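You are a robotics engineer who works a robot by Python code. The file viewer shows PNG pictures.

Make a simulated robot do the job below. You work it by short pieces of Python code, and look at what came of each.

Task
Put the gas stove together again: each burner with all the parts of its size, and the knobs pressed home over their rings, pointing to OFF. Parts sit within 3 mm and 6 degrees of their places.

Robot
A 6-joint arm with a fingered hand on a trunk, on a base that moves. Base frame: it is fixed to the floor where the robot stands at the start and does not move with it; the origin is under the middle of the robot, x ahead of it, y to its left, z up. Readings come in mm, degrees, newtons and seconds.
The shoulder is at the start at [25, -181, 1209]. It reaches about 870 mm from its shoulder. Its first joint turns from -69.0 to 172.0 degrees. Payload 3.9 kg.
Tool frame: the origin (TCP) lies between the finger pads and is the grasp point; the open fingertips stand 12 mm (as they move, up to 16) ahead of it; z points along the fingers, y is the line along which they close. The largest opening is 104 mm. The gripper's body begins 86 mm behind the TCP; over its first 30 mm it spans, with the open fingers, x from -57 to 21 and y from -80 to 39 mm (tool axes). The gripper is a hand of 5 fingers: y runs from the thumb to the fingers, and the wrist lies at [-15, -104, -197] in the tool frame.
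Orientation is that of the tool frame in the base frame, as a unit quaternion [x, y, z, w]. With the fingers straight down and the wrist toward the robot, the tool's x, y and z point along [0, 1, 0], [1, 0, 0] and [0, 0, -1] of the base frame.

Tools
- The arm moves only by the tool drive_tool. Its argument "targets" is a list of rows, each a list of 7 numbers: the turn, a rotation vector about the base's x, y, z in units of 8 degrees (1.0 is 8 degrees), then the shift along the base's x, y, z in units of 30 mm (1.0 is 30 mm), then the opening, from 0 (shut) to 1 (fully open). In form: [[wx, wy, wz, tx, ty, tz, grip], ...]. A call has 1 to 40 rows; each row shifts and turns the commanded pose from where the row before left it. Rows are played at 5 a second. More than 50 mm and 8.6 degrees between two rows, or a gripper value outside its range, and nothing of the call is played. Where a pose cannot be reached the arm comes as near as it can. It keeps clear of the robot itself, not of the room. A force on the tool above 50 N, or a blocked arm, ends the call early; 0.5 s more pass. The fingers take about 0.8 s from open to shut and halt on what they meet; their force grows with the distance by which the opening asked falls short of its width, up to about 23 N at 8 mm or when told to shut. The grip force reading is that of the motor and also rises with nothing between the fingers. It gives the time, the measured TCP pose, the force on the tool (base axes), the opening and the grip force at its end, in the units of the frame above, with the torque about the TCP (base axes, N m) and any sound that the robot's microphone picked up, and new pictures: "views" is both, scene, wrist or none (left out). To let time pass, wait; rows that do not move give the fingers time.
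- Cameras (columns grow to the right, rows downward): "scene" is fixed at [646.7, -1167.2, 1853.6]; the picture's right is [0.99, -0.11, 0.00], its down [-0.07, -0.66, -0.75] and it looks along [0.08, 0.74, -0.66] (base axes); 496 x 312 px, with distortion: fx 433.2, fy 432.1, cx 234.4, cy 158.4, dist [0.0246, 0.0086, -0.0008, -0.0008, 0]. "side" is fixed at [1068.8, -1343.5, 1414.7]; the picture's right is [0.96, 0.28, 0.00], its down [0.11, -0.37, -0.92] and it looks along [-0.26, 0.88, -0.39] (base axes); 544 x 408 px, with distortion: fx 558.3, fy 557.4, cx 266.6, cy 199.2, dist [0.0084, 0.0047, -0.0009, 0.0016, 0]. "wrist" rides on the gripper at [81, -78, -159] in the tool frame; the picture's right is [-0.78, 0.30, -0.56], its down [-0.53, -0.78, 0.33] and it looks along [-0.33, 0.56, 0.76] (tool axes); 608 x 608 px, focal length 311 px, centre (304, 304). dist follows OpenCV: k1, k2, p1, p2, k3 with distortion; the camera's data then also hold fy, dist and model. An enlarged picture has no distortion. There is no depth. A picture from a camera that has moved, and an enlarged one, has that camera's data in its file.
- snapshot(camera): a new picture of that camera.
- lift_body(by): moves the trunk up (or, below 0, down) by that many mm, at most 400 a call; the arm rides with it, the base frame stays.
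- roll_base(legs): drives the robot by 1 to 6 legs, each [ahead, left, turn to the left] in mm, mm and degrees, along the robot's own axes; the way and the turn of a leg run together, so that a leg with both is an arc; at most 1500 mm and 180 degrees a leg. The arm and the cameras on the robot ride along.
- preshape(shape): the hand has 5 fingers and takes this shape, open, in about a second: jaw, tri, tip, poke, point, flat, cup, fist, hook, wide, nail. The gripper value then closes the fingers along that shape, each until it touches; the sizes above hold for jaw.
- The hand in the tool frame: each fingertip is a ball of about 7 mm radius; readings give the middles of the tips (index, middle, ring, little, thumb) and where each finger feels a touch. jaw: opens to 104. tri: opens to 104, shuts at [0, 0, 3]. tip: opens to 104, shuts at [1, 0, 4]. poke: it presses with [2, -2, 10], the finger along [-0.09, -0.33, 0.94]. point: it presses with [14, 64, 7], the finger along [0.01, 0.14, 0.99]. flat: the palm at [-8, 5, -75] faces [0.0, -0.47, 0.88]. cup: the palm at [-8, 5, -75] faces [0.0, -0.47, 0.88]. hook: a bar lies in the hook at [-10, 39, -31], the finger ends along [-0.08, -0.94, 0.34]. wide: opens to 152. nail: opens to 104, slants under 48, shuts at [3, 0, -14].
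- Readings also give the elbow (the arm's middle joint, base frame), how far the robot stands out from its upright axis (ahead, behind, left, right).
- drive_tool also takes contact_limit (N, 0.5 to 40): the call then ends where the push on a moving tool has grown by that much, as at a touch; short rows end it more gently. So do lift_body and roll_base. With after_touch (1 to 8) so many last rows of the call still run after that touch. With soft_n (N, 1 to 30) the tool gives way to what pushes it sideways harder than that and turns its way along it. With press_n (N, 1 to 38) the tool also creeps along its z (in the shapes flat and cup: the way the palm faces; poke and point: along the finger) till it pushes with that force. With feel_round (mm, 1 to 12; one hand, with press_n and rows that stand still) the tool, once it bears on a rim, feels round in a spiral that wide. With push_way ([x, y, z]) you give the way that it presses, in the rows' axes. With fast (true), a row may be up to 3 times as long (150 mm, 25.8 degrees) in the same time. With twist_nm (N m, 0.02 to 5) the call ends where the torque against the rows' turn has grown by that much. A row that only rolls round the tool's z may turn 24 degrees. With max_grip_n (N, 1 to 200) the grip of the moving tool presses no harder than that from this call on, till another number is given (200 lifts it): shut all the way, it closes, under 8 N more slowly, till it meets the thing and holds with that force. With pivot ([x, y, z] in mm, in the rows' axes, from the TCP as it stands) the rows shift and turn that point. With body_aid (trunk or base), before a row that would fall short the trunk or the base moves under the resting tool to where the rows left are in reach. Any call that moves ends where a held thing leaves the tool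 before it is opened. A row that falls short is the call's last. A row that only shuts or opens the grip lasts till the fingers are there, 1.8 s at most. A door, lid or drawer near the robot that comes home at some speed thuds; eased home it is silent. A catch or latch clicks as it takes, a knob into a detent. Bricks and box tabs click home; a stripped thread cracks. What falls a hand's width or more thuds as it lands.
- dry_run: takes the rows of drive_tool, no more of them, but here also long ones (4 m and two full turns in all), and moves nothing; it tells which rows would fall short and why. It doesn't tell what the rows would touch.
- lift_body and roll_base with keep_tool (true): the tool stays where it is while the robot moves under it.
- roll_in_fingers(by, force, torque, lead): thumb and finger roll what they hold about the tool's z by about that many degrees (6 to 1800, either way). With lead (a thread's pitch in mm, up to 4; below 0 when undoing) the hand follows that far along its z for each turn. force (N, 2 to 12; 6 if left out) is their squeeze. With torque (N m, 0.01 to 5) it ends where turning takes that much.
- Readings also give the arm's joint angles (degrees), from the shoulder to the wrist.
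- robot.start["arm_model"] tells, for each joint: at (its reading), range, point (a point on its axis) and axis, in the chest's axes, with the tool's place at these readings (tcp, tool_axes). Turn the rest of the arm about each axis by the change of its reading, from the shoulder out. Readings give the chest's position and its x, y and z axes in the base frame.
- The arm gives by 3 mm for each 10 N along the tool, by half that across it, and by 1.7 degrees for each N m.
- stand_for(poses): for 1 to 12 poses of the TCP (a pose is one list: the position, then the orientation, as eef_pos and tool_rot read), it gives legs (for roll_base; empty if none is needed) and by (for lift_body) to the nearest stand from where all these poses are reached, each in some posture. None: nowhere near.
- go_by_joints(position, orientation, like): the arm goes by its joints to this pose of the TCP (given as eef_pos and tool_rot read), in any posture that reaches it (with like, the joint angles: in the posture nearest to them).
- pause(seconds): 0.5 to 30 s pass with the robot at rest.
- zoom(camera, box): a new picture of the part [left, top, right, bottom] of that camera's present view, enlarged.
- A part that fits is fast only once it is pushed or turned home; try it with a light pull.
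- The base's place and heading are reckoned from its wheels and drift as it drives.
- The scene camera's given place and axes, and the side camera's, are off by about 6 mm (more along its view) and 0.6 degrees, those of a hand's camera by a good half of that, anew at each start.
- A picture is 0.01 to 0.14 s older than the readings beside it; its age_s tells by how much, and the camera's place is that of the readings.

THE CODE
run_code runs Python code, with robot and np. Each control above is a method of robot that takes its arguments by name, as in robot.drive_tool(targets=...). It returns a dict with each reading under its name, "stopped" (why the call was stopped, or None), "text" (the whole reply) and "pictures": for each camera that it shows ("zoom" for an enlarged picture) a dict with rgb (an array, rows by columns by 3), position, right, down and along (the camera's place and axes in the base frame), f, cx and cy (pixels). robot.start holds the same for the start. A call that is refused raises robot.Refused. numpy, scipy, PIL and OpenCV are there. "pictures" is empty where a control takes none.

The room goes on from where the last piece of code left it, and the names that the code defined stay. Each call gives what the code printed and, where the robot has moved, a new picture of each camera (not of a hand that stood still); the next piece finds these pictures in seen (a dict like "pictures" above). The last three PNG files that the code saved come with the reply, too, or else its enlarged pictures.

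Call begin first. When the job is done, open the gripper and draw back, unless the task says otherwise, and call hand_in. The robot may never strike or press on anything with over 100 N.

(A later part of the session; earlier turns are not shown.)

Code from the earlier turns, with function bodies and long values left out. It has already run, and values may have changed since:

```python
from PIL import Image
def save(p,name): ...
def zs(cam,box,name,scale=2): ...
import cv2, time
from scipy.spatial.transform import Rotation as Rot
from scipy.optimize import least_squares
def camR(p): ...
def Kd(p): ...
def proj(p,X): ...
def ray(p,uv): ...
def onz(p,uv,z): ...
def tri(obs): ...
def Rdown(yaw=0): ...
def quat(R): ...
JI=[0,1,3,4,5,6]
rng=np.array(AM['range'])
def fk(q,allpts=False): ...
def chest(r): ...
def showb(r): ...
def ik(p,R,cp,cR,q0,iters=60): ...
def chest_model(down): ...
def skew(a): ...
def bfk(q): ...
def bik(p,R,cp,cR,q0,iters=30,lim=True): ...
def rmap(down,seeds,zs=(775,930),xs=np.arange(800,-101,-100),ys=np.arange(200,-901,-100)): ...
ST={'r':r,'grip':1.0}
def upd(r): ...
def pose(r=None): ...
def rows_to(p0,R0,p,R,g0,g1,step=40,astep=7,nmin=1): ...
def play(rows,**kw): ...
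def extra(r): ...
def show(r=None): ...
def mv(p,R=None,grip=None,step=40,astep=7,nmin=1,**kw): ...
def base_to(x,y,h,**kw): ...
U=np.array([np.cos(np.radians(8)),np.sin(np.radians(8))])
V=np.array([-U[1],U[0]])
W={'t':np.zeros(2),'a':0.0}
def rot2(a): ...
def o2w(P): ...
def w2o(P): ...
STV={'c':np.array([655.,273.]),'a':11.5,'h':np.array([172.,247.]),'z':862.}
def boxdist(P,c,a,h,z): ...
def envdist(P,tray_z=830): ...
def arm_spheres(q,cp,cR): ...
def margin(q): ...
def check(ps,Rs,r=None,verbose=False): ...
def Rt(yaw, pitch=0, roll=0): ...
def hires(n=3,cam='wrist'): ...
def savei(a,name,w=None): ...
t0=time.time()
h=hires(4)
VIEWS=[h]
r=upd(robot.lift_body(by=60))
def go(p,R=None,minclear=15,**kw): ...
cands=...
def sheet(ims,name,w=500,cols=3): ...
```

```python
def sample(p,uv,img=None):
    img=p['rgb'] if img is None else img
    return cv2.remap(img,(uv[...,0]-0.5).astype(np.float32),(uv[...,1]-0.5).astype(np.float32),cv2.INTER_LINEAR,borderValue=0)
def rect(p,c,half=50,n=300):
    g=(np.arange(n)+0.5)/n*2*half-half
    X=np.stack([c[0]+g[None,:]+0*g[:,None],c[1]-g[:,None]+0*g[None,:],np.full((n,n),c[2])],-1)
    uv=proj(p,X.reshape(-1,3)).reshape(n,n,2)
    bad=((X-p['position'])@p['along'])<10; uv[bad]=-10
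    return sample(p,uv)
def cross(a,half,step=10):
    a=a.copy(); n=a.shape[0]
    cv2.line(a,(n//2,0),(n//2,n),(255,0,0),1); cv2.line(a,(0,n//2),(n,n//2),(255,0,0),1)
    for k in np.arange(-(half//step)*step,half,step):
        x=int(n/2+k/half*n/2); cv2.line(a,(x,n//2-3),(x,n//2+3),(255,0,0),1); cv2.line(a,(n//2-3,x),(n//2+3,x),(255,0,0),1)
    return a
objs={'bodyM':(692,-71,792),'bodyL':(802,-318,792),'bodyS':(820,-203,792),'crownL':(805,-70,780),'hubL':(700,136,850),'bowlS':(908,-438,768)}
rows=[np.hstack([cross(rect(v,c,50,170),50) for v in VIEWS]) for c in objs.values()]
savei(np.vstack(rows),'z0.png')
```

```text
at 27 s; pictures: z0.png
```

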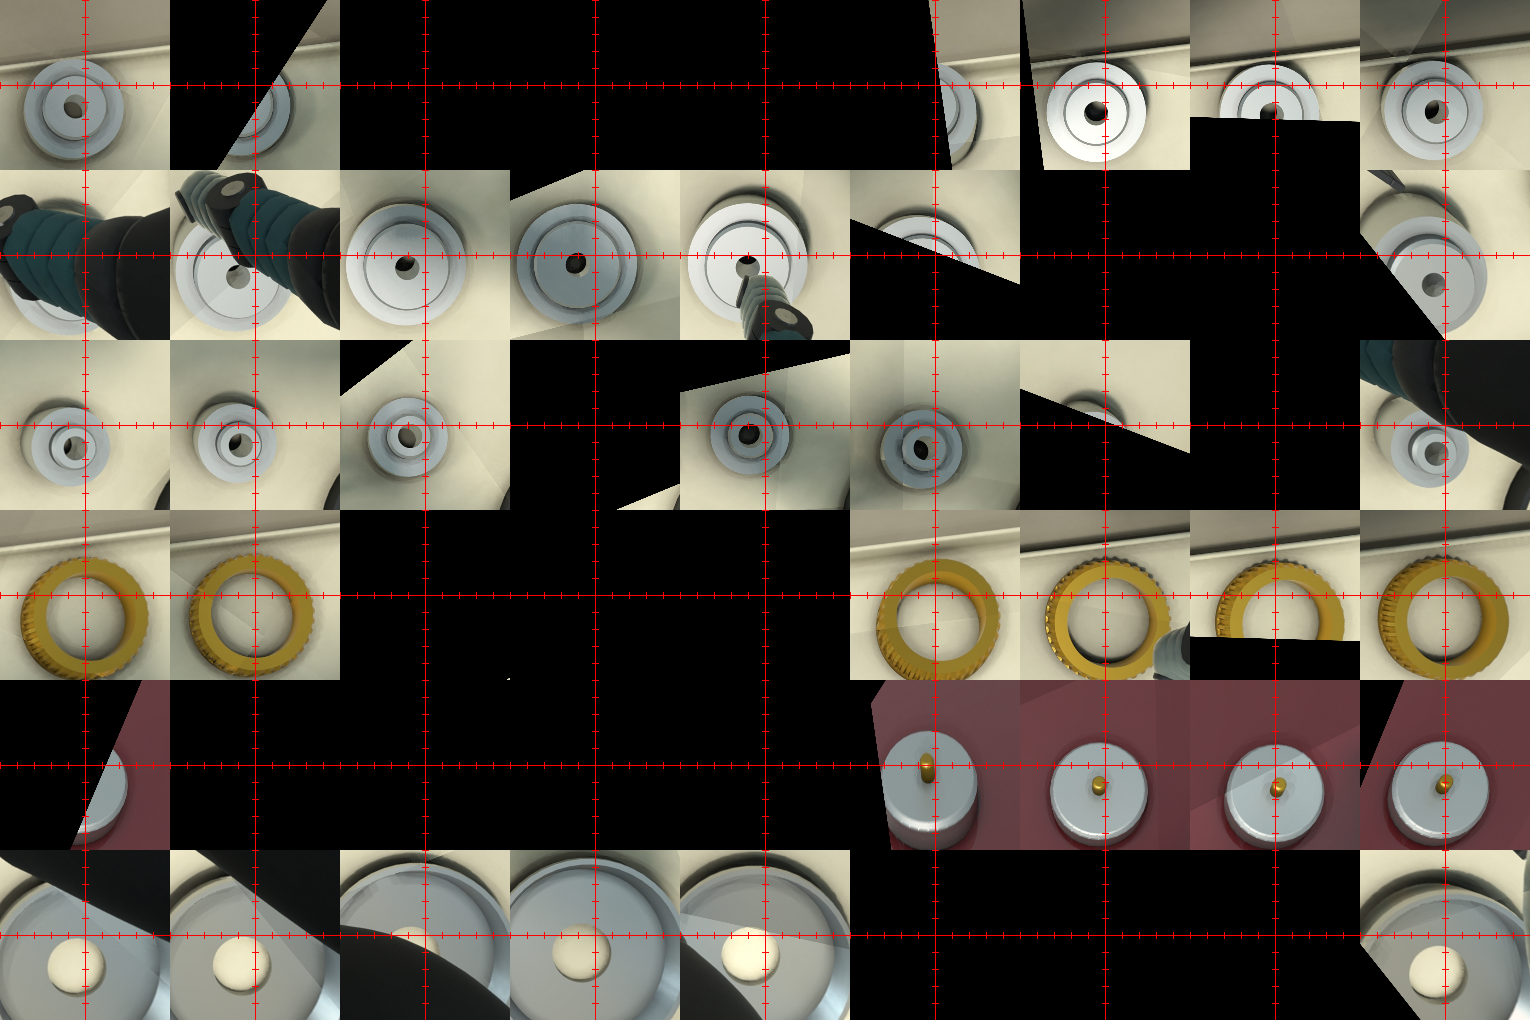

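```python
from scipy.signal import fftconvolve
from scipy.ndimage import map_coordinates, gaussian_filter
def rect2(p,c,half,res):
    n=int(round(2*half/res)); return rect(p,c,n*res/2,n),n*res/2,n
def findcirc(p,c,rs,search=10,res=0.2,k=4.,arc=None,win=0.8,sig=1.2,dbg=False):
    rs=np.atleast_1d(rs); a,half,n=rect2(p,c,max(rs)+search+3,res)
    f=gaussian_filter(a.astype(np.float32),(sig,sig,0))
    valid=cv2.erode((a.sum(2)>0).astype(np.uint8),np.ones((9,9),np.uint8))>0
    gy,gx=np.gradient(f,axis=(0,1)); gy=-gy
    xx,xy,yy=(gx*gx).mean(2),(gx*gy).mean(2),(gy*gy).mean(2); m=xx+yy
    Z=((xx-yy)+2j*xy)/(m+k*k)*valid
    best=(-9,)
    g=(np.arange(n)+0.5)*res-half; inS=(g[None,:]**2+g[:,None]**2)<=search**2
    for r_ in rs:
        R_=r_/res; h=int(R_+3); y,x=np.mgrid[-h:h+1,-h:h+1]; y=-y
        w=np.exp(-0.5*((np.hypot(x,y)-R_)/0.8)**2); th=np.arctan2(y,x)
        if arc is not None: w=w*arc(th)
        T=w*np.exp(-2j*th)/w.sum()
        sc_=fftconvolve(Z,T[::-1,::-1],mode='same').real; sc_[~inS]=-9
        i,j=np.unravel_index(sc_.argmax(),sc_.shape)
        if sc_[i,j]>best[0]: best=(sc_[i,j],g[j],-g[i],r_)
    s,x0,y0,r0=best
    th=np.linspace(0,2*np.pi,180,endpoint=False)
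    if arc is not None: th=th[arc(np.arctan2(np.sin(th),np.cos(th)))>0]
    for it in range(2):
        d=np.arange(-win,win+1e-6,0.05)
        X=x0+(r0+d[None])*np.cos(th)[:,None]; Y=y0+(r0+d[None])*np.sin(th)[:,None]
        co=[(half-Y)/res-0.5,(X+half)/res-0.5]
        G=np.sqrt(sum((map_coordinates(gx[...,ch],co,order=1)*np.cos(th)[:,None]+map_coordinates(gy[...,ch],co,order=1)*np.sin(th)[:,None])**2 for ch in range(3))/3)*map_coordinates(valid.astype(float),co,order=0)
        Gs=gaussian_filter(G,(0,2)); j=(Gs*np.exp(-0.5*(d/win)**2)).argmax(1); ii=np.arange(len(th))
        ok=(Gs[ii,j]>1.0)&(j>0)&(j<len(d)-1)
        E=np.c_[X[ii,j],Y[ii,j]][ok]
        if len(E)<12: return None
        fixr=len(rs)==1
        o=least_squares(lambda v:np.hypot(E[:,0]-v[0],E[:,1]-v[1])-v[2],[x0,y0,r0],loss='cauchy',f_scale=0.12)
        x0,y0,r0=o.x
    inl=np.abs(o.fun)<0.25
    out=dict(c=np.array([c[0]+x0,c[1]+y0,c[2]]),r=r0,score=s,frac=inl.sum()/len(th),uv=proj(p,np.c_[E[inl]+np.array(c[:2]),np.full(inl.sum(),c[2])]))
    if dbg:
        b=a.copy()
        for e in E[inl][::3]: cv2.circle(b,(int((e[0]+half)/res),int((half-e[1])/res)),1,(255,0,0),-1)
        out['img']=b
    return out
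feat={'bodyM_h':((686,-86,792),np.arange(6,8,.3),8),'bodyL_h':((792,-326,792),np.arange(6,8,.3),14),'bodyS_h':((812,-213,792),np.arange(6,8,.3),10),
      'bodyM_s':((686,-86,788),np.arange(27,32,.3),8),'bodyL_s':((792,-326,788),np.arange(33,38,.3),14),'bodyS_s':((812,-213,788),np.arange(21.5,25,.3),10),
      'crownL_i':((806,-84,780),np.arange(22,28,.3),8),'bowlS_h':((901,-453,768),np.arange(15,19,.3),10),'hubL':((697,122,850),np.arange(26,31,.3),8)}
OBS={}; ims=[]
for n_,(c,rs_,se) in feat.items():
    row=[]
    for i,v in enumerate(VIEWS):
        o=findcirc(v,c,rs_,se,dbg=True)
        if o and o['frac']>0.35:
            OBS[n_,i]=o; row.append(cv2.resize(o['img'],(170,170),interpolation=cv2.INTER_AREA)); print(n_,i,o['c'],'r %.2f sc %.2f fr %.2f'%(o['r'],o['score'],o['frac']))
        else: row.append(np.zeros((170,170,3),np.uint8))
    ims.append(np.hstack(row))
savei(np.vstack(ims),'z0.png')
```

```text
bodyM_h 0 [686.53 -83.62 792.  ] r 7.08 sc 0.86 fr 1.00
bodyM_h 6 [686.78 -87.74 792.  ] r 7.09 sc 0.98 fr 1.00
bodyM_h 7 [690.12 -88.73 792.  ] r 7.06 sc 0.56 fr 0.58
bodyM_h 8 [687.16 -86.85 792.  ] r 7.08 sc 0.95 fr 1.00
bodyL_h 1 [ 792.15 -330.94  792.  ] r 7.10 sc 0.86 fr 0.91
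bodyL_h 2 [ 791.61 -325.66  792.  ] r 7.12 sc 0.94 fr 1.00
bodyL_h 3 [ 790.8 -322.9  792. ] r 5.90 sc 0.79 fr 0.64
bodyL_h 4 [ 791.86 -325.54  792.  ] r 7.09 sc 0.72 fr 0.88
bodyL_h 8 [ 795.45 -335.64  792.  ] r 7.07 sc 0.92 fr 1.00
bodyS_h 0 [ 814.52 -216.75  792.  ] r 7.06 sc 0.92 fr 1.00
bodyS_h 1 [ 811.63 -215.04  792.  ] r 7.08 sc 0.93 fr 1.00
bodyS_h 2 [ 811.33 -209.45  792.  ] r 7.12 sc 0.93 fr 1.00
bodyS_h 4 [ 811.53 -209.55  792.  ] r 7.12 sc 0.81 fr 0.90
bodyS_h 5 [ 814.49 -216.6   792.  ] r 7.09 sc 0.70 fr 0.99
bodyS_h 8 [ 815.06 -219.96  792.  ] r 7.07 sc 0.92 fr 1.00
bodyM_s 0 [686.29 -83.96 788.  ] r 29.52 sc 0.72 fr 0.97
bodyM_s 6 [686.81 -87.53 788.  ] r 29.61 sc 0.94 fr 1.00
bodyM_s 7 [689.81 -88.54 788.  ] r 29.50 sc 0.48 fr 0.53
bodyM_s 8 [686.72 -86.65 788.  ] r 29.52 sc 0.74 fr 0.99
bodyL_s 0 [ 790.04 -320.98  788.  ] r 34.67 sc 0.27 fr 0.39
bodyL_s 1 [ 791.72 -330.28  788.  ] r 35.66 sc 0.33 fr 0.64
bodyL_s 2 [ 791.39 -325.28  788.  ] r 35.80 sc 0.69 fr 0.88
bodyL_s 3 [ 791.75 -323.73  788.  ] r 35.89 sc 0.78 fr 0.99
bodyL_s 4 [ 791.85 -324.87  788.  ] r 35.74 sc 0.69 fr 0.87
bodyL_s 8 [ 794.62 -334.46  788.  ] r 35.60 sc 0.45 fr 0.63
bodyS_s 0 [ 813.83 -216.57  788.  ] r 23.41 sc 0.59 fr 1.00
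bodyS_s 1 [ 811.13 -214.76  788.  ] r 23.43 sc 0.64 fr 1.00
bodyS_s 2 [ 811.01 -209.66  788.  ] r 23.52 sc 0.82 fr 0.99
bodyS_s 4 [ 811.39 -209.33  788.  ] r 23.54 sc 0.81 fr 1.00
bodyS_s 5 [ 814.1  -216.77  788.  ] r 23.42 sc 0.68 fr 0.88
bodyS_s 6 [ 812.32 -205.95  788.  ] r 21.78 sc 0.28 fr 0.36
bodyS_s 8 [ 814.15 -219.29  788.  ] r 23.36 sc 0.52 fr 0.78
crownL_i 0 [808.46 -82.35 780.  ] r 26.32 sc 0.46 fr 0.93
crownL_i 1 [803.12 -82.04 780.  ] r 23.88 sc 0.55 fr 0.62
crownL_i 5 [808.7 -82.4 780. ] r 26.37 sc 0.65 fr 0.99
crownL_i 6 [809.21 -86.26 780.  ] r 26.40 sc 0.68 fr 1.00
crownL_i 7 [808.61 -84.99 780.  ] r 22.28 sc 0.39 fr 0.39
crownL_i 8 [804.44 -83.52 780.  ] r 22.24 sc 0.55 fr 0.51
bowlS_h 0 [ 903.32 -457.34  768.  ] r 17.26 sc 0.74 fr 0.96
bowlS_h 1 [ 900.57 -456.34  768.  ] r 17.32 sc 0.77 fr 0.98
bowlS_h 3 [ 900.25 -448.55  768.  ] r 17.37 sc 0.68 fr 0.97
bowlS_h 4 [ 899.66 -450.58  768.  ] r 17.30 sc 0.78 fr 0.85
bowlS_h 8 [ 904.28 -461.72  768.  ] r 17.26 sc 0.70 fr 0.96
hubL 5 [696.11 126.27 850.  ] r 29.18 sc 0.63 fr 0.51
hubL 6 [696.47 120.66 850.  ] r 28.66 sc 0.90 fr 0.95
hubL 7 [700.28 119.41 850.  ] r 28.67 sc 0.91 fr 1.00
hubL 8 [697.4  121.28 850.  ] r 28.65 sc 0.91 fr 0.98
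at 27 s; pictures: z0.png
```

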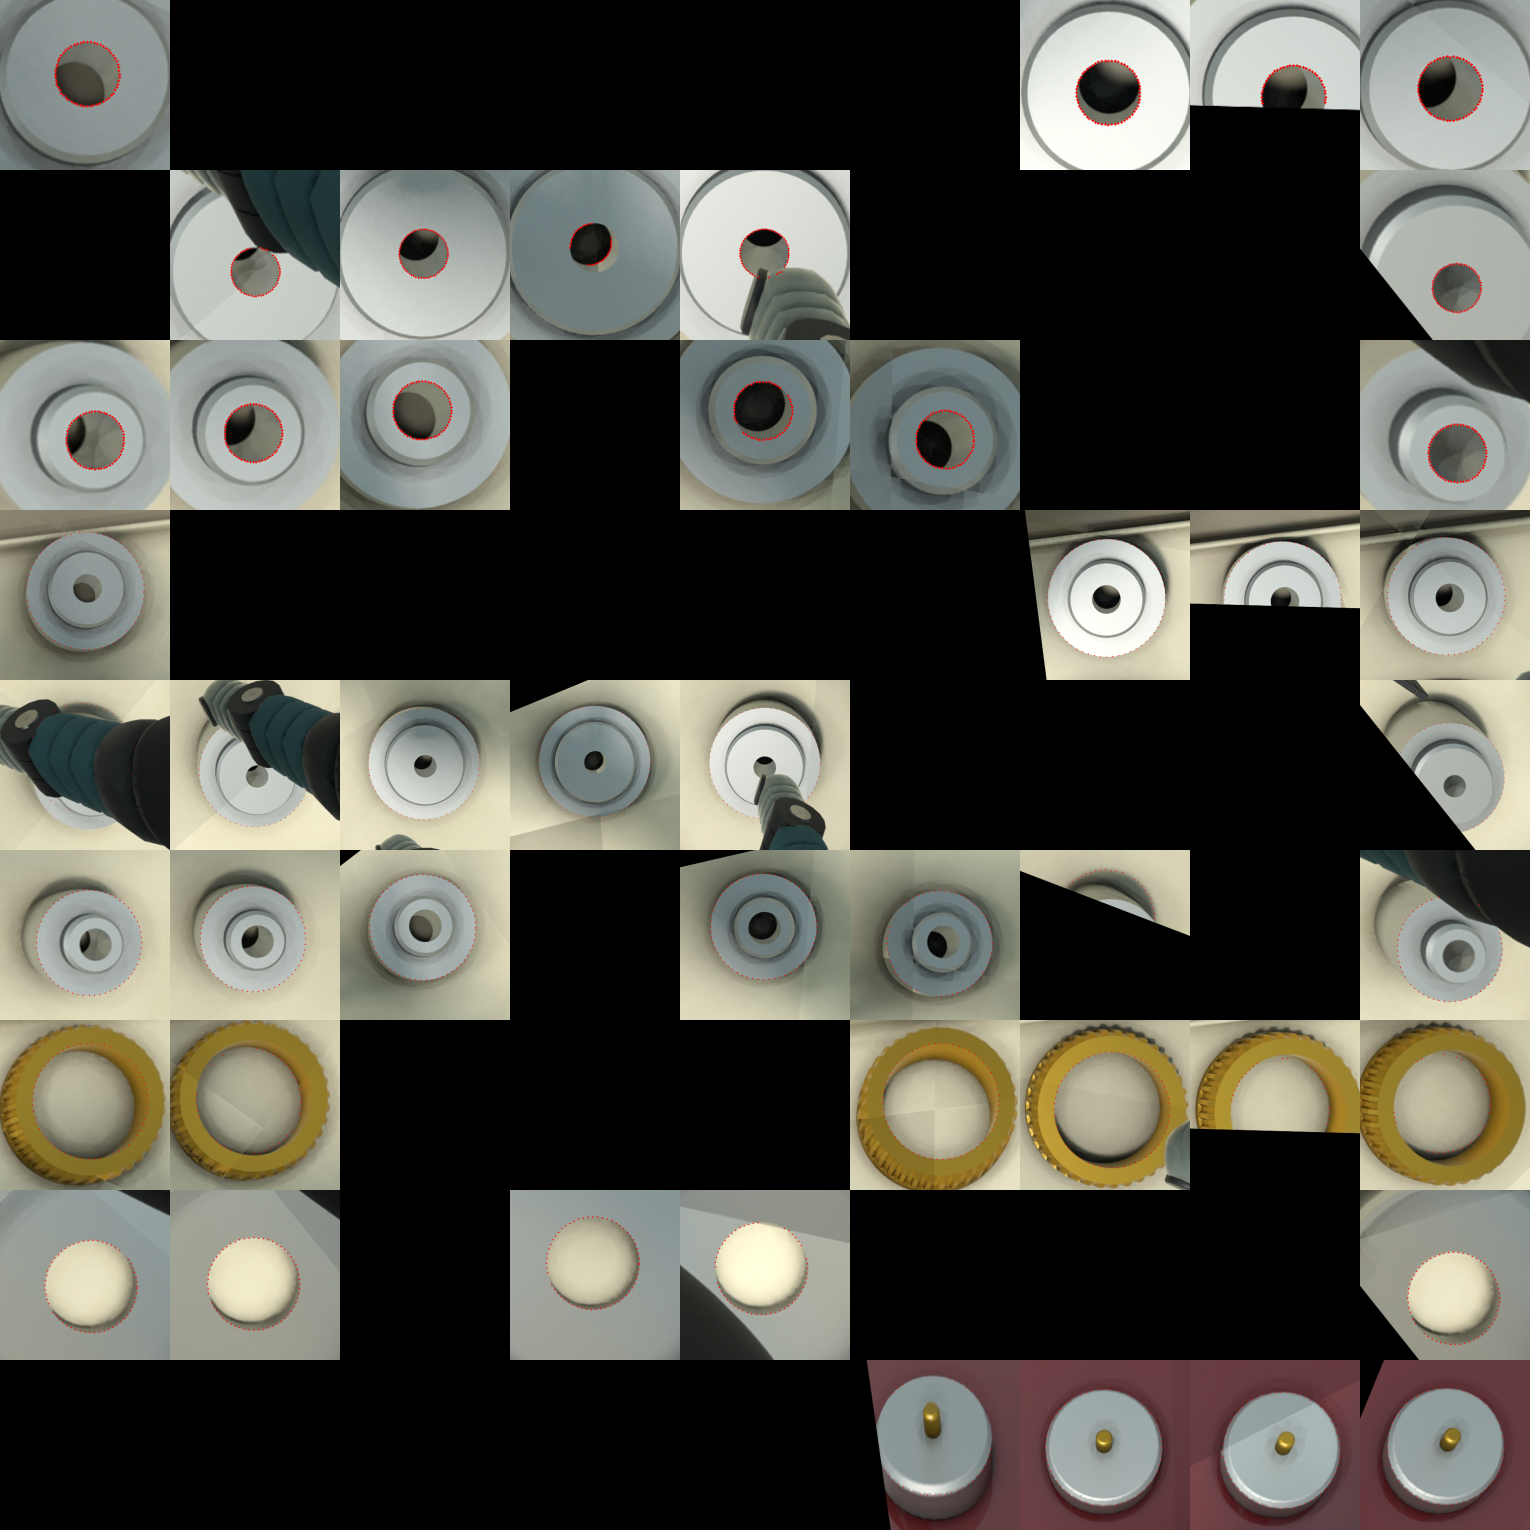

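```python
bad={('bodyL_h',3),('bodyL_s',0),('bodyS_s',6),('crownL_i',1),('crownL_i',7),('crownL_i',8),('hubL',5)}
keys=[k for k in OBS if k not in bad]
names=list(feat)
def corr(p,he,dv=None):
    Rc=camR(p)  # rows: cam axes in base
    q=dict(p); R2=Rot.from_rotvec(np.radians(he[3:6])).as_matrix().T@Rc
    pos=np.array(p['position'],float)+Rc.T@he[:3]
    if dv is not None:
        R2=R2@Rot.from_rotvec(np.radians(dv[3:6])).as_matrix().T; pos=pos+dv[:3]
    q['position']=pos; q['right'],q['down'],q['along']=R2
    return q
def ba(sp,sr,verbose=True):
    x0=np.r_[np.zeros(6),np.concatenate([np.r_[feat[n][0],np.median([OBS[k]['r'] for k in keys if k[0]==n])] for n in names]),np.zeros(6*len(VIEWS))]
    def f(x):
        he=x[:6]; C=x[6:6+4*len(names)].reshape(-1,4); D=x[6+4*len(names):].reshape(-1,6); out=[]
        cams=[corr(v,he,D[i]) for i,v in enumerate(VIEWS)]
        for n,i in keys:
            c=C[names.index(n)]; X=onz(cams[i],OBS[n,i]['uv'][::6],c[2])
            out.append((np.hypot(X[:,0]-c[0],X[:,1]-c[1])-c[3])/0.25)
        out+= [D[:,:3].ravel()/sp,D[:,3:].ravel()/sr,he[:3]/4,he[3:]/0.4]
        return np.concatenate(out)
    o=least_squares(f,x0); x=o.x
    cov=np.linalg.inv(o.jac.T@o.jac)
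    if verbose:
        print('cost',o.cost,'n',len(o.fun),'he',x[:6],'sd',np.sqrt(np.diag(cov))[:6])
        for n,c in zip(names,x[6:6+4*len(names)].reshape(-1,4)): print(n,c)
        print(x[6+4*len(names):].reshape(-1,6))
    return x
x=ba(0.01,0.002); x=ba(0.6,0.08)
Image.new('RGB',(8,8)).save('n.png')
```

```text
cost 1570.796407075282 n 1181 he [ 4.23 -3.54  2.75  0.26 -0.27  0.02] sd [0.14 0.13 0.11 0.02 0.02 0.01]
bodyM_h [690.47 -82.64 800.78   6.95]
bodyL_h [ 796.54 -324.62  800.65    6.88]
bodyS_h [ 815.41 -212.04  800.94    6.92]
bodyM_s [690.45 -82.61 795.5   29.04]
bodyL_s [ 796.61 -325.04  795.08   34.97]
bodyS_s [ 815.36 -211.96  795.89   22.96]
crownL_i [810.37 -80.4  787.36  25.9 ]
bowlS_h [ 902.8  -446.66  776.5    16.85]
hubL [699.53 120.52 858.4   27.99]
[[-0.01  0.02 -0.01  0.    0.    0.  ]
 [ 0.06 -0.05  0.06 -0.02 -0.02  0.  ]
 [-0.   -0.06  0.   -0.01  0.   -0.  ]
 [-0.    0.02 -0.01  0.    0.    0.  ]
 [-0.02  0.03 -0.02  0.01  0.   -0.  ]
 [-0.02  0.03 -0.    0.01  0.    0.  ]
 [-0.   -0.04 -0.   -0.01  0.   -0.  ]
 [-0.01 -0.01 -0.01 -0.    0.   -0.  ]
 [-0.    0.07 -0.01  0.02  0.    0.  ]]
cost 26.29585669930882 n 1181 he [ 1.7  -3.69  3.08  0.24  0.02 -0.1 ] sd [1.35 1.08 1.57 0.09 0.08 0.1 ]
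bodyM_h [690.1  -82.22 800.34   6.91]
bodyL_h [ 796.7  -324.5   800.31    6.91]
bodyS_h [ 815.45 -211.65  800.43    6.9 ]
bodyM_s [690.12 -82.21 795.08  28.94]
bodyL_s [ 796.7  -324.47  795.29   34.91]
bodyS_s [ 815.41 -211.64  795.41   22.93]
crownL_i [809.52 -80.36 788.13  25.77]
bowlS_h [ 901.19 -444.14  779.28   16.74]
hubL [698.66 119.98 858.21  27.84]
[[-0.15  0.49 -0.08  0.01 -0.    0.01]
 [ 0.78 -0.51  0.55  0.03 -0.03 -0.06]
 [ 0.06 -0.72  0.48 -0.05 -0.01 -0.01]
 [ 0.18  0.27 -0.78  0.04  0.01 -0.05]
 [-0.41  0.02 -0.45 -0.03  0.02 -0.03]
 [ 0.    0.58  0.13  0.03  0.    0.04]
 [-0.13 -0.58  0.17 -0.01  0.02  0.02]
 [-0.08 -0.15 -0.18 -0.05 -0.01  0.06]
 [-0.25  0.6   0.16  0.01 -0.01  0.02]]
at 27 s; pictures: n.png
```

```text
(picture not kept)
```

```python
HE=x[:6].copy(); DV=x[6+4*len(names):].reshape(-1,6)
CV=[corr(v,HE,DV[i]) for i,v in enumerate(VIEWS)]
def crop(p,c,half,n=500):
    # virtual camera looking at c, with world z up
    o=np.array(p['position']); a=np.array(c,float)-o; d=np.linalg.norm(a); a/=d
    rgt=np.cross(a,[0,0,1.]); rgt/=np.linalg.norm(rgt); dn=np.cross(a,rgt)
    q=dict(position=o,right=rgt,down=dn,along=a,f=n/2/half*d,cx=n/2,cy=n/2)
    g=(np.arange(n)+0.5-n/2)/q['f']
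    X=o+100*(a+g[None,:,None]*rgt+g[:,None,None]*dn)
    q['rgb']=sample(p,proj(p,X.reshape(-1,3)).reshape(n,n,2)); return q
def circ(c,r,n=90):
    th=np.linspace(0,2*np.pi,n,endpoint=False); return np.c_[c[0]+r*np.cos(th),c[1]+r*np.sin(th),np.full(n,c[2])]
def drawc(q,c,r,col=(255,0,0),n=60,img=None):
    img=q['rgb'] if img is None else img
    for u in proj(q,circ(c,r,n)): cv2.circle(img,(int(round((u[0]-0.5)*16)),int(round((u[1]-0.5)*16))),14,col,-1,cv2.LINE_AA,4)
ims=[crop(CV[3],(901,-444,780),85),crop(CV[3],(1058,-425,780),85),crop(CV[2],(945,-250,790),95),crop(CV[3],(945,-250,790),95),crop(CV[3],(1065,-275,780),50),crop(CV[1],(809,-80,780),50),crop(CV[1],(970,215,790),70),crop(CV[7],(540,230,850),90),crop(CV[5],(699,120,850),45)]
sheet([q['rgb'] for q in ims],'z0.png')
```

```text
at 27 s; pictures: z0.png
```

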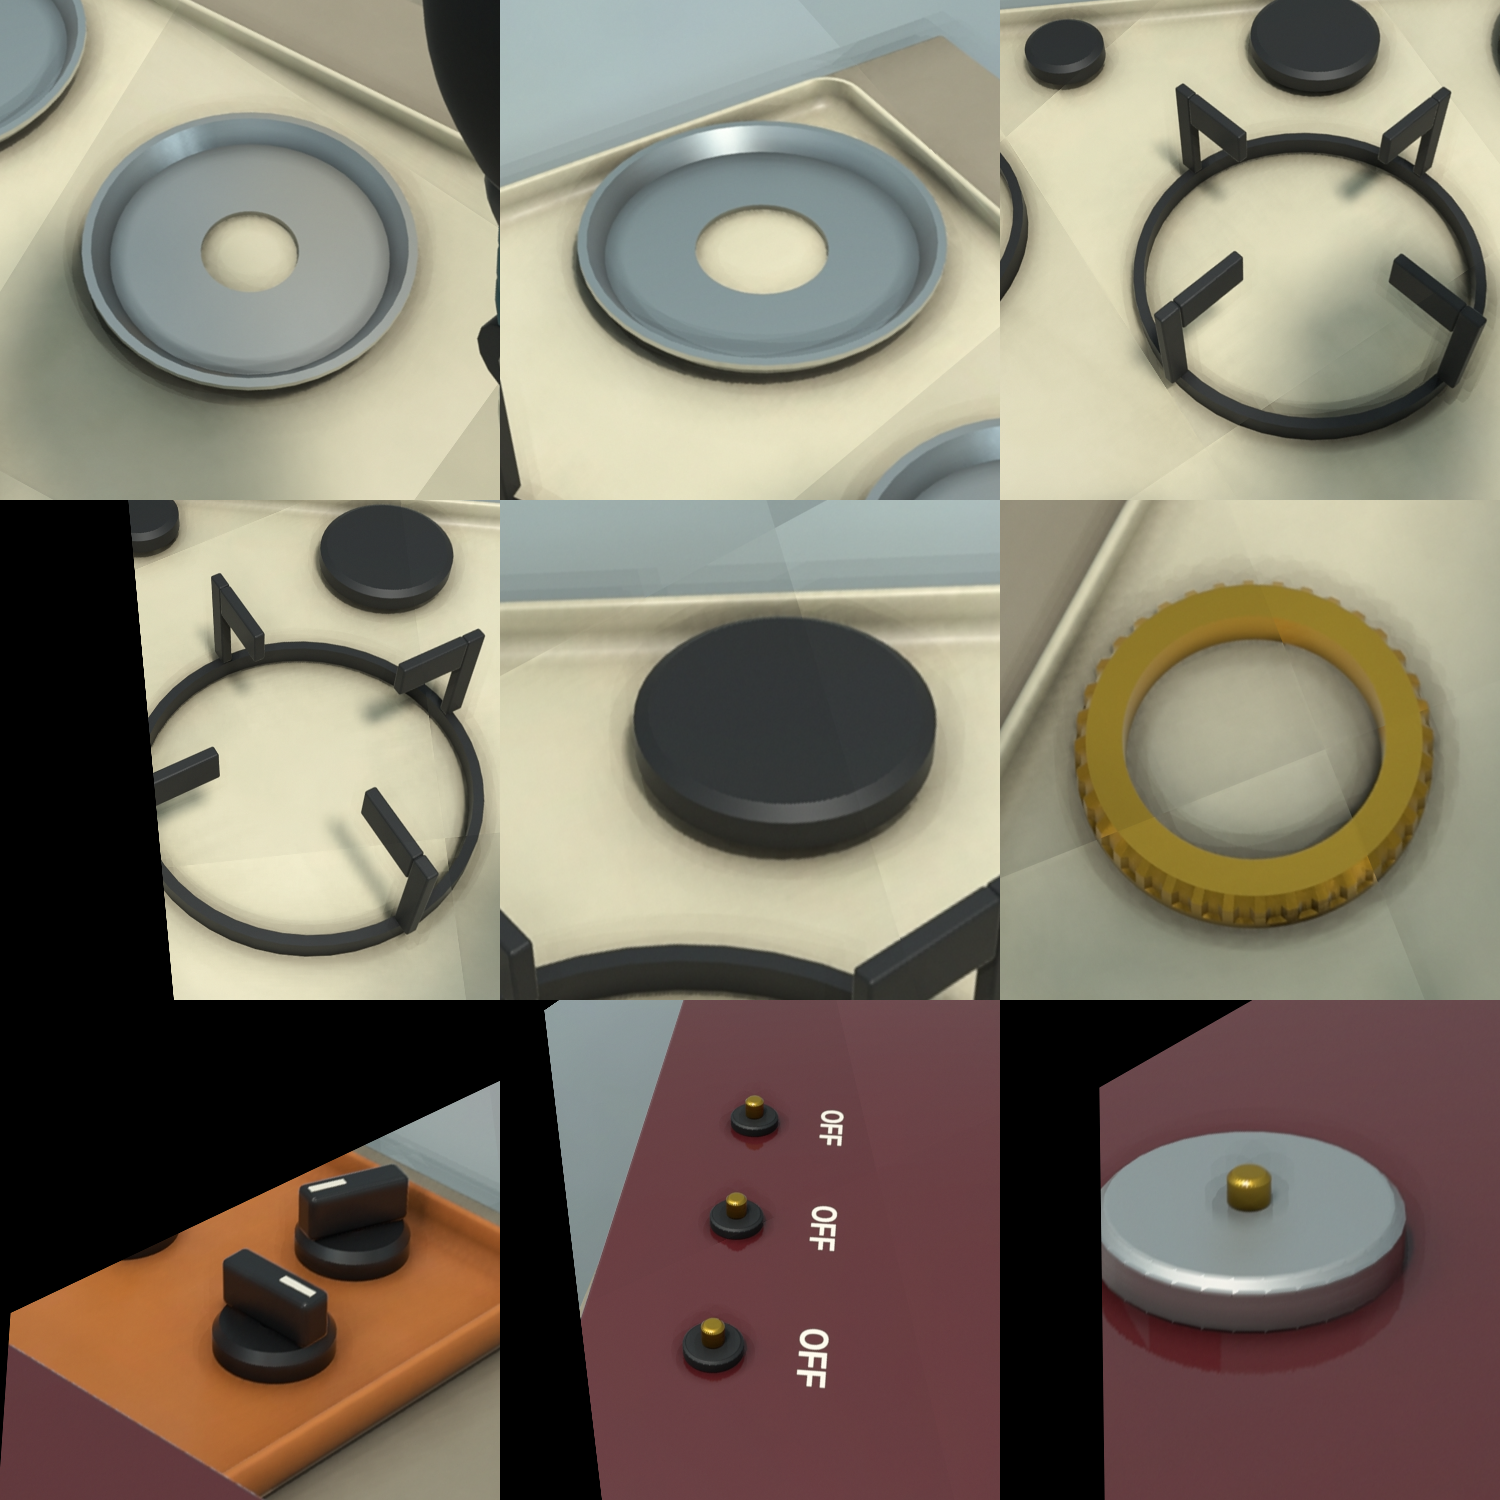

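```python
def gradZ(v,k=3.):
    if 'Z' not in v:
        f=gaussian_filter(v['rgb'].astype(np.float32),(1,1,0)); gy,gx=np.gradient(f,axis=(0,1))
        xx,xy,yy=(gx*gx).mean(2),(gx*gy).mean(2),(gy*gy).mean(2); m=xx+yy+k*k
        v['Z']=np.dstack([(xx-yy)/m,2*xy/m]).astype(np.float32)
    return v['Z']
def cscore(v,c,r,z,n=72):
    # r,z arrays (same shape) -> score, visible fraction
    th=np.linspace(0,2*np.pi,n,endpoint=False); r=np.asarray(r,float); z=np.asarray(z,float)+0*r
    X=np.stack([np.asarray(c[0])[...,None]+r[...,None]*np.cos(th),np.asarray(c[1])[...,None]+r[...,None]*np.sin(th),z[...,None]+0*th],-1)
    uv=proj(v,X.reshape(-1,3)).reshape(-1,n,2)
    t=np.roll(uv,-1,1)-np.roll(uv,1,1); ph=np.arctan2(t[...,0],-t[...,1])
    s=sample(v,uv,gradZ(v))
    return (s[...,0]*np.cos(2*ph)+s[...,1]*np.sin(2*ph)).mean(1).reshape(r.shape)
from scipy.ndimage import maximum_filter
def sweep(vs,c,rr,zz,top=8):
    R_,Z_=np.meshgrid(rr,zz); Sx=np.zeros(R_.shape)
    for v in vs:
        for i in range(0,len(zz),20): Sx[i:i+20]+=cscore(v,c,R_[i:i+20],Z_[i:i+20])/len(vs)
    pk=np.argwhere((Sx==maximum_filter(Sx,(11,5)))&(Sx>0.12)); pk=sorted(pk,key=lambda a:-Sx[a[0],a[1]])[:top]
    return [(round(R_[i,j],1),round(Z_[i,j],1),round(Sx[i,j],2)) for i,j in pk]
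from scipy.optimize import minimize
def fit3(vs,c,r,z):
    f=lambda x:-np.mean([cscore(v,(x[0],x[1]),np.array([x[2]]),np.array([x[3]]),n=120)[0] for v in vs])
    x0=np.array([c[0],c[1],r,z],float)
    o=minimize(f,x0,method='Nelder-Mead',options=dict(initial_simplex=np.vstack([x0,x0+0.4*np.eye(4)]),xatol=0.02,fatol=1e-3))
    return o.x,-o.fun
def P(l): print([tuple(float(a) for a in t) for t in l])
zz=np.arange(768,805,0.25)
print('bodyS');P(sweep([CV[i] for i in (0,1,2,4,5,8)],(815.4,-211.65),np.arange(5,26,.15),zz))
print('bodyM');P(sweep([CV[i] for i in (0,6,8)],(690.1,-82.2),np.arange(5,32,.15),zz))
print('bodyL');P(sweep([CV[i] for i in (1,2,3,4,8)],(796.7,-324.5),np.arange(5,38,.15),zz))
print('crownL');P(sweep([CV[i] for i in (0,1,5,6,8)],(809.5,-80.4),np.arange(20,40,.15),zz))
print('bowlS');P(sweep([CV[i] for i in (0,1,3,4,8)],(901.2,-444.1),np.arange(14,65,.15),zz))
print('hubL');P(sweep([CV[i] for i in (5,6,7,8)],(698.7,120),np.arange(2,32,.15),np.arange(840,872,.25)))
for n_,c,rs_,vi in [('bowlM',(1055,-428,779),np.arange(20,25,.3),(3,4)),('supM',(945,-260,785),np.arange(52,64,.3),(2,3,4)),('supS',(965,-75,785),np.arange(46,60,.3),(1,2,5)),('supL',(690,-205,785),np.arange(58,70,.3),(0,)),('capL',(1065,-275,785),np.arange(28,38,.3),(2,3,4)),('capS',(1060,-160,785),np.arange(16,24,.3),(1,2,4)),('capM',(605,-90,785),np.arange(22,30,.3),(8,0)),('crownS',(686,-312,788),np.arange(11,16,.3),(0,2)),('crownM',(620,-325,788),np.arange(17,22,.3),(0,))]:
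    for i in vi:
        o=findcirc(CV[i],c,rs_,20,res=0.3)
        if o: print(n_,i,o['c'],'r %.2f sc %.2f fr %.2f'%(o['r'],o['score'],o['frac']))
```

```text
bodyS
[(7.0, 800.5, 0.94), (22.9, 795.5, 0.82), (13.0, 799.0, 0.81), (11.5, 800.5, 0.76), (6.5, 786.0, 0.39), (7.0, 784.2, 0.38), (22.7, 785.5, 0.35), (15.8, 802.5, 0.31)]
bodyM
[(7.0, 800.0, 0.98), (17.5, 800.2, 0.94), (28.9, 795.2, 0.91), (19.0, 798.8, 0.87), (19.3, 795.8, 0.79), (6.5, 785.8, 0.46), (30.5, 787.0, 0.34), (31.1, 789.5, 0.33)]
bodyL
[(7.0, 800.2, 0.89), (25.0, 799.0, 0.7), (34.9, 795.2, 0.69), (23.5, 800.2, 0.65), (7.1, 783.0, 0.29), (6.7, 784.8, 0.29), (33.1, 776.8, 0.25), (34.9, 786.5, 0.25)]
crownL
[(25.8, 788.0, 0.73), (32.9, 788.2, 0.63), (24.9, 785.8, 0.58), (24.5, 784.8, 0.58), (37.2, 781.2, 0.56), (23.0, 782.5, 0.56), (36.2, 777.2, 0.53), (25.2, 778.5, 0.48)]
bowlS
[(16.9, 779.2, 0.88), (15.4, 777.5, 0.82), (52.9, 787.2, 0.59), (56.5, 786.5, 0.58), (47.3, 779.2, 0.51), (48.7, 776.2, 0.41), (54.1, 789.2, 0.41), (52.1, 773.0, 0.39)]
hubL
[(27.9, 858.2, 0.89), (3.8, 865.0, 0.88), (25.7, 860.5, 0.8), (2.7, 866.5, 0.6), (4.1, 860.5, 0.58), (27.9, 851.0, 0.42), (29.7, 854.8, 0.39), (5.1, 862.2, 0.38)]
bowlM 3 [1058.41 -429.67  779.  ] r 22.75 sc 0.80 fr 0.96
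bowlM 4 [1058.33 -429.76  779.  ] r 22.76 sc 0.81 fr 0.98
supM 2 [ 938.11 -271.48  785.  ] r 59.63 sc 0.66 fr 0.56
supM 3 [ 938.17 -272.93  785.  ] r 59.85 sc 0.71 fr 0.60
supM 4 [ 939.04 -269.71  785.  ] r 59.52 sc 0.67 fr 0.56
supS 1 [959.9  -94.96 785.  ] r 56.31 sc 0.33 fr 0.34
supS 2 [963.66 -95.72 785.  ] r 56.12 sc 0.25 fr 0.45
supS 5 [963.65 -95.3  785.  ] r 56.15 sc 0.31 fr 0.34
supL 0 [ 696.8  -202.16  785.  ] r 65.77 sc 0.64 fr 0.69
capL 2 [1070.23 -282.11  785.  ] r 30.20 sc 0.76 fr 0.97
capL 3 [1070.48 -281.6   785.  ] r 30.28 sc 0.76 fr 0.97
capL 4 [1069.97 -282.95  785.  ] r 30.24 sc 0.74 fr 0.97
capS 1 [1064.27 -167.19  785.  ] r 18.07 sc 0.75 fr 0.93
capS 2 [1063.94 -165.82  785.  ] r 18.09 sc 0.77 fr 0.96
capS 4 [1063.71 -166.54  785.  ] r 18.13 sc 0.78 fr 0.96
capM 8 [607.49 -92.23 785.  ] r 24.00 sc 0.54 fr 0.49
capM 0 [606.53 -95.06 785.  ] r 25.25 sc 0.40 fr 0.41
crownS 0 [ 684.25 -321.28  788.  ] r 13.71 sc 0.93 fr 1.00
crownS 2 [ 684.32 -321.27  788.  ] r 13.66 sc 0.43 fr 0.44
crownM 0 [ 621.96 -323.11  788.  ] r 22.53 sc 0.22 fr 0.27
at 27 s; pictures: none, as the robot has not moved
```

```python
def seen_in(c,r):
    out=[]
    for i,v in enumerate(CV):
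        uv=proj(v,circ(c,r,24)); ok=((uv>0)&(uv<2432)).all(1)&(((circ(c,r,24)-v['position'])@v['along'])>0)
        if ok.mean()>0.6: out.append(i)
    return out
res={}
for n_,c,r_,z_,vi in [('bowlM',(1058.4,-429.7),22.8,779,(3,4)),('supM',(938.3,-271.5),59.6,785,(2,3,4)),('capL',(1070.2,-282.1),30.2,785,(2,3,4)),('capS',(1064,-166.4),18.1,785,(1,2,4))]:
    vs=[CV[i] for i in vi]; xx_,s=fit3(vs,c,r_,z_); print(n_,xx_,s)
    P(sweep(vs,xx_[:2],np.arange(max(5,r_-12),(70 if 'bowl' in n_ else r_+8),.15),np.arange(770,800,.25)))
for i in (1,2,5,0):
    o=findcirc(CV[i],(965,-100,785),np.arange(48,60,.3),20,res=0.3); print('supS',i,o['c'],o['r'],o['score'],o['frac'])
savei(np.hstack([cross(rect(CV[2],(938.3,-271.5,832),80,700),80),cross(rect(CV[4],(938.3,-271.5,832),80,700),80)]),'z0.png')
```

```text
bowlM [1058.15 -429.59   22.86  779.13] 0.9185380471928614
[(22.8, 779.2, 0.92), (21.8, 777.8, 0.89), (62.0, 787.2, 0.75), (62.6, 786.5, 0.75), (59.0, 787.2, 0.71), (66.3, 784.0, 0.61), (60.2, 789.0, 0.55), (56.4, 777.5, 0.55)]
supM [ 942.41 -271.95   61.39  778.42] 0.6600272792955932
[(61.2, 778.5, 0.66), (66.0, 770.8, 0.55), (57.8, 782.8, 0.48), (67.5, 783.8, 0.43), (64.7, 787.5, 0.4), (61.2, 791.2, 0.34), (62.6, 790.0, 0.33), (63.2, 784.0, 0.32)]
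capL [1066.67 -281.77   29.82  788.31] 0.8533716356532
[(29.9, 788.2, 0.85), (34.5, 783.8, 0.58), (27.3, 791.0, 0.51), (32.6, 781.5, 0.49), (31.5, 786.2, 0.49), (29.1, 777.2, 0.43), (37.4, 786.8, 0.43), (32.4, 791.2, 0.39)]
capS [1060.36 -166.82   17.84  788.28] 0.8580880936663361
[(17.8, 788.2, 0.86), (22.3, 783.5, 0.52), (15.4, 791.0, 0.5), (20.4, 781.2, 0.48), (18.0, 778.2, 0.45), (19.9, 785.8, 0.43), (18.1, 781.8, 0.31), (24.4, 785.5, 0.3)]
supS 1 [ 955.96 -100.54  785.  ] 53.24088723714109 0.6314685935516986 0.4777777777777778
supS 2 [ 957.22 -103.25  785.  ] 52.6022625019301 0.577890651490381 0.28888888888888886
supS 5 [ 951.51 -104.69  785.  ] 57.835483546476 0.6207819444908037 0.5833333333333334
supS 0 [ 956.03 -100.28  785.  ] 52.94668892974707 0.6537655215979246 0.48333333333333334
at 27 s; pictures: z0.png
```

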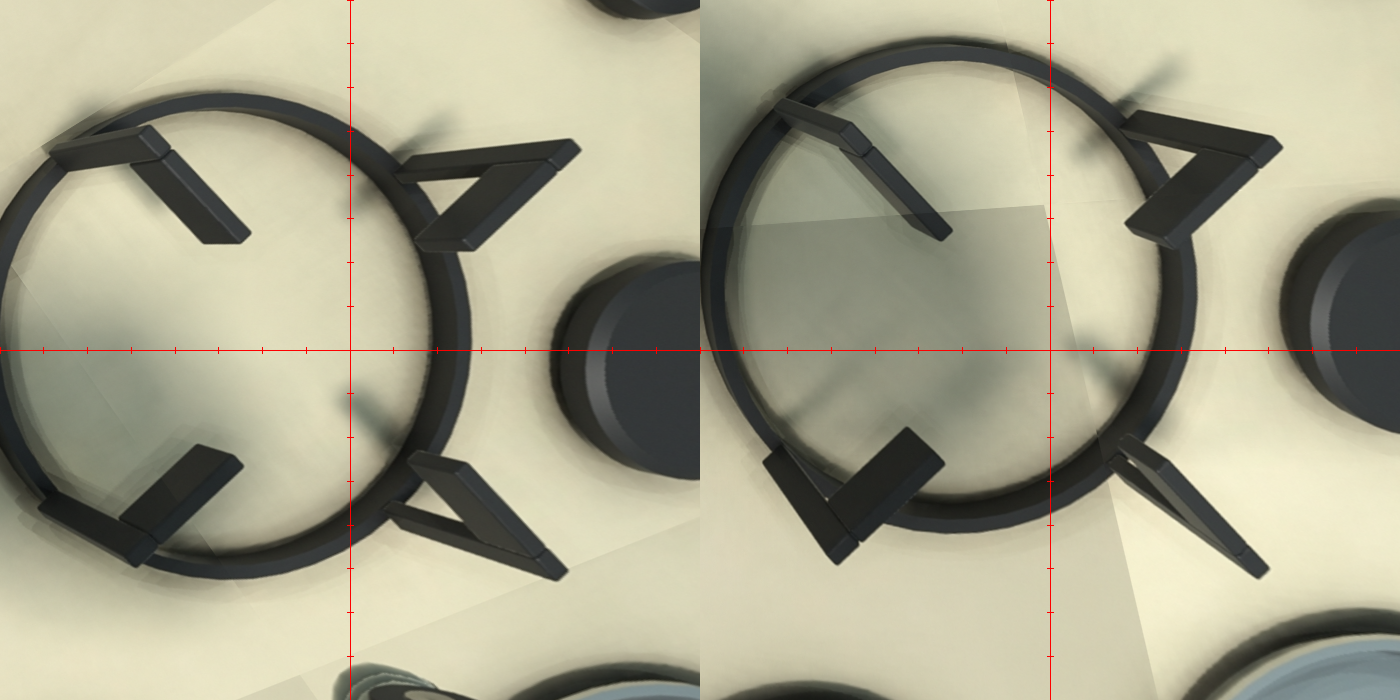

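```python
def edge_pts(v,c,r,z,sel,win=2.5,sign=0,n=180,thr=8):
    th=np.linspace(0,2*np.pi,n,endpoint=False); th=th[sel(th)]
    d=np.arange(-win,win+1e-6,0.05)
    X=np.stack([c[0]+(r+d[None])*np.cos(th)[:,None],c[1]+(r+d[None])*np.sin(th)[:,None],np.full((len(th),len(d)),z)],-1)
    uv=proj(v,X.reshape(-1,3)).reshape(len(th),len(d),2)
    I=sample(v,uv).astype(float).mean(2); ok=(I>0).all(1)
    G=np.gradient(gaussian_filter(I,(0,3)),axis=1)/0.05
    G=np.abs(G) if sign==0 else G*sign
    j=G.argmax(1); ii=np.arange(len(th)); ok&=(G[ii,j]>thr)&(j>2)&(j<len(d)-3)
    return uv[ii,j][ok]
def side(v,c,far,lim=0.2):
    a=np.arctan2(c[1]-v['position'][1],c[0]-v['position'][0])
    return (lambda th:np.cos(th-a)>lim) if far else (lambda th:np.cos(th-a)<-lim)
def fitring(vs,c,ri,ro,zt,zb=777.):
    x=np.array([c[0],c[1],ri,ro,zt],float)
    for it in range(3):
        D=[]
        for v in vs:
            c=x[:2]; w=3 if it==0 else 1.2
            D+=[(v,edge_pts(v,c,x[3],x[4],side(v,c,1),w,1,thr=60),3,1),(v,edge_pts(v,c,x[2],zb,side(v,c,1,.4),w,-1,thr=60),2,0)]
            dist=np.hypot(*(c-v['position'][:2]))
            if dist>110: D+=[(v,edge_pts(v,c,x[3],zb,side(v,c,0,.4),w,1,thr=60),3,0),(v,edge_pts(v,c,x[2],x[4],side(v,c,0,.4),w,-1,thr=60),2,1)]
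        D=[d for d in D if len(d[1])>2]
        def f(x):
            o=[]
            for v,uv,k,top in D:
                X=onz(v,uv,x[4] if top else zb); o.append(np.hypot(X[:,0]-x[0],X[:,1]-x[1])-x[k])
            return np.concatenate(o)
        o=least_squares(f,x,loss='cauchy',f_scale=0.2); x=o.x
    return x,np.median(np.abs(o.fun)),len(o.fun)
print('M',fitring([CV[i] for i in (2,3,4,5)],(941.5,-271.8),63,67,785))
print('S',fitring([CV[i] for i in (0,1,2,5)],(960,-100),57,61,785))
print('L',fitring([CV[i] for i in (0,1)],(698,-203),69,73,785))
a=zs('side',[315,235,395,300],'z0.png',2)
b=zs('side',[365,265,445,350],'z1.png',2)
```

```text
M (array([ 940.9 , -272.47,   62.76,   66.97,  785.98]), np.float64(0.09507495386328912), 715)
S (array([959.1 , -99.99,  56.77,  60.81, 786.34]), np.float64(0.10601301518805428), 774)
L (array([ 696.37, -203.53,   69.24,   72.61,  786.37]), np.float64(0.051197153622993596), 161)
at 27 s; pictures: z0.png, z1.png
```

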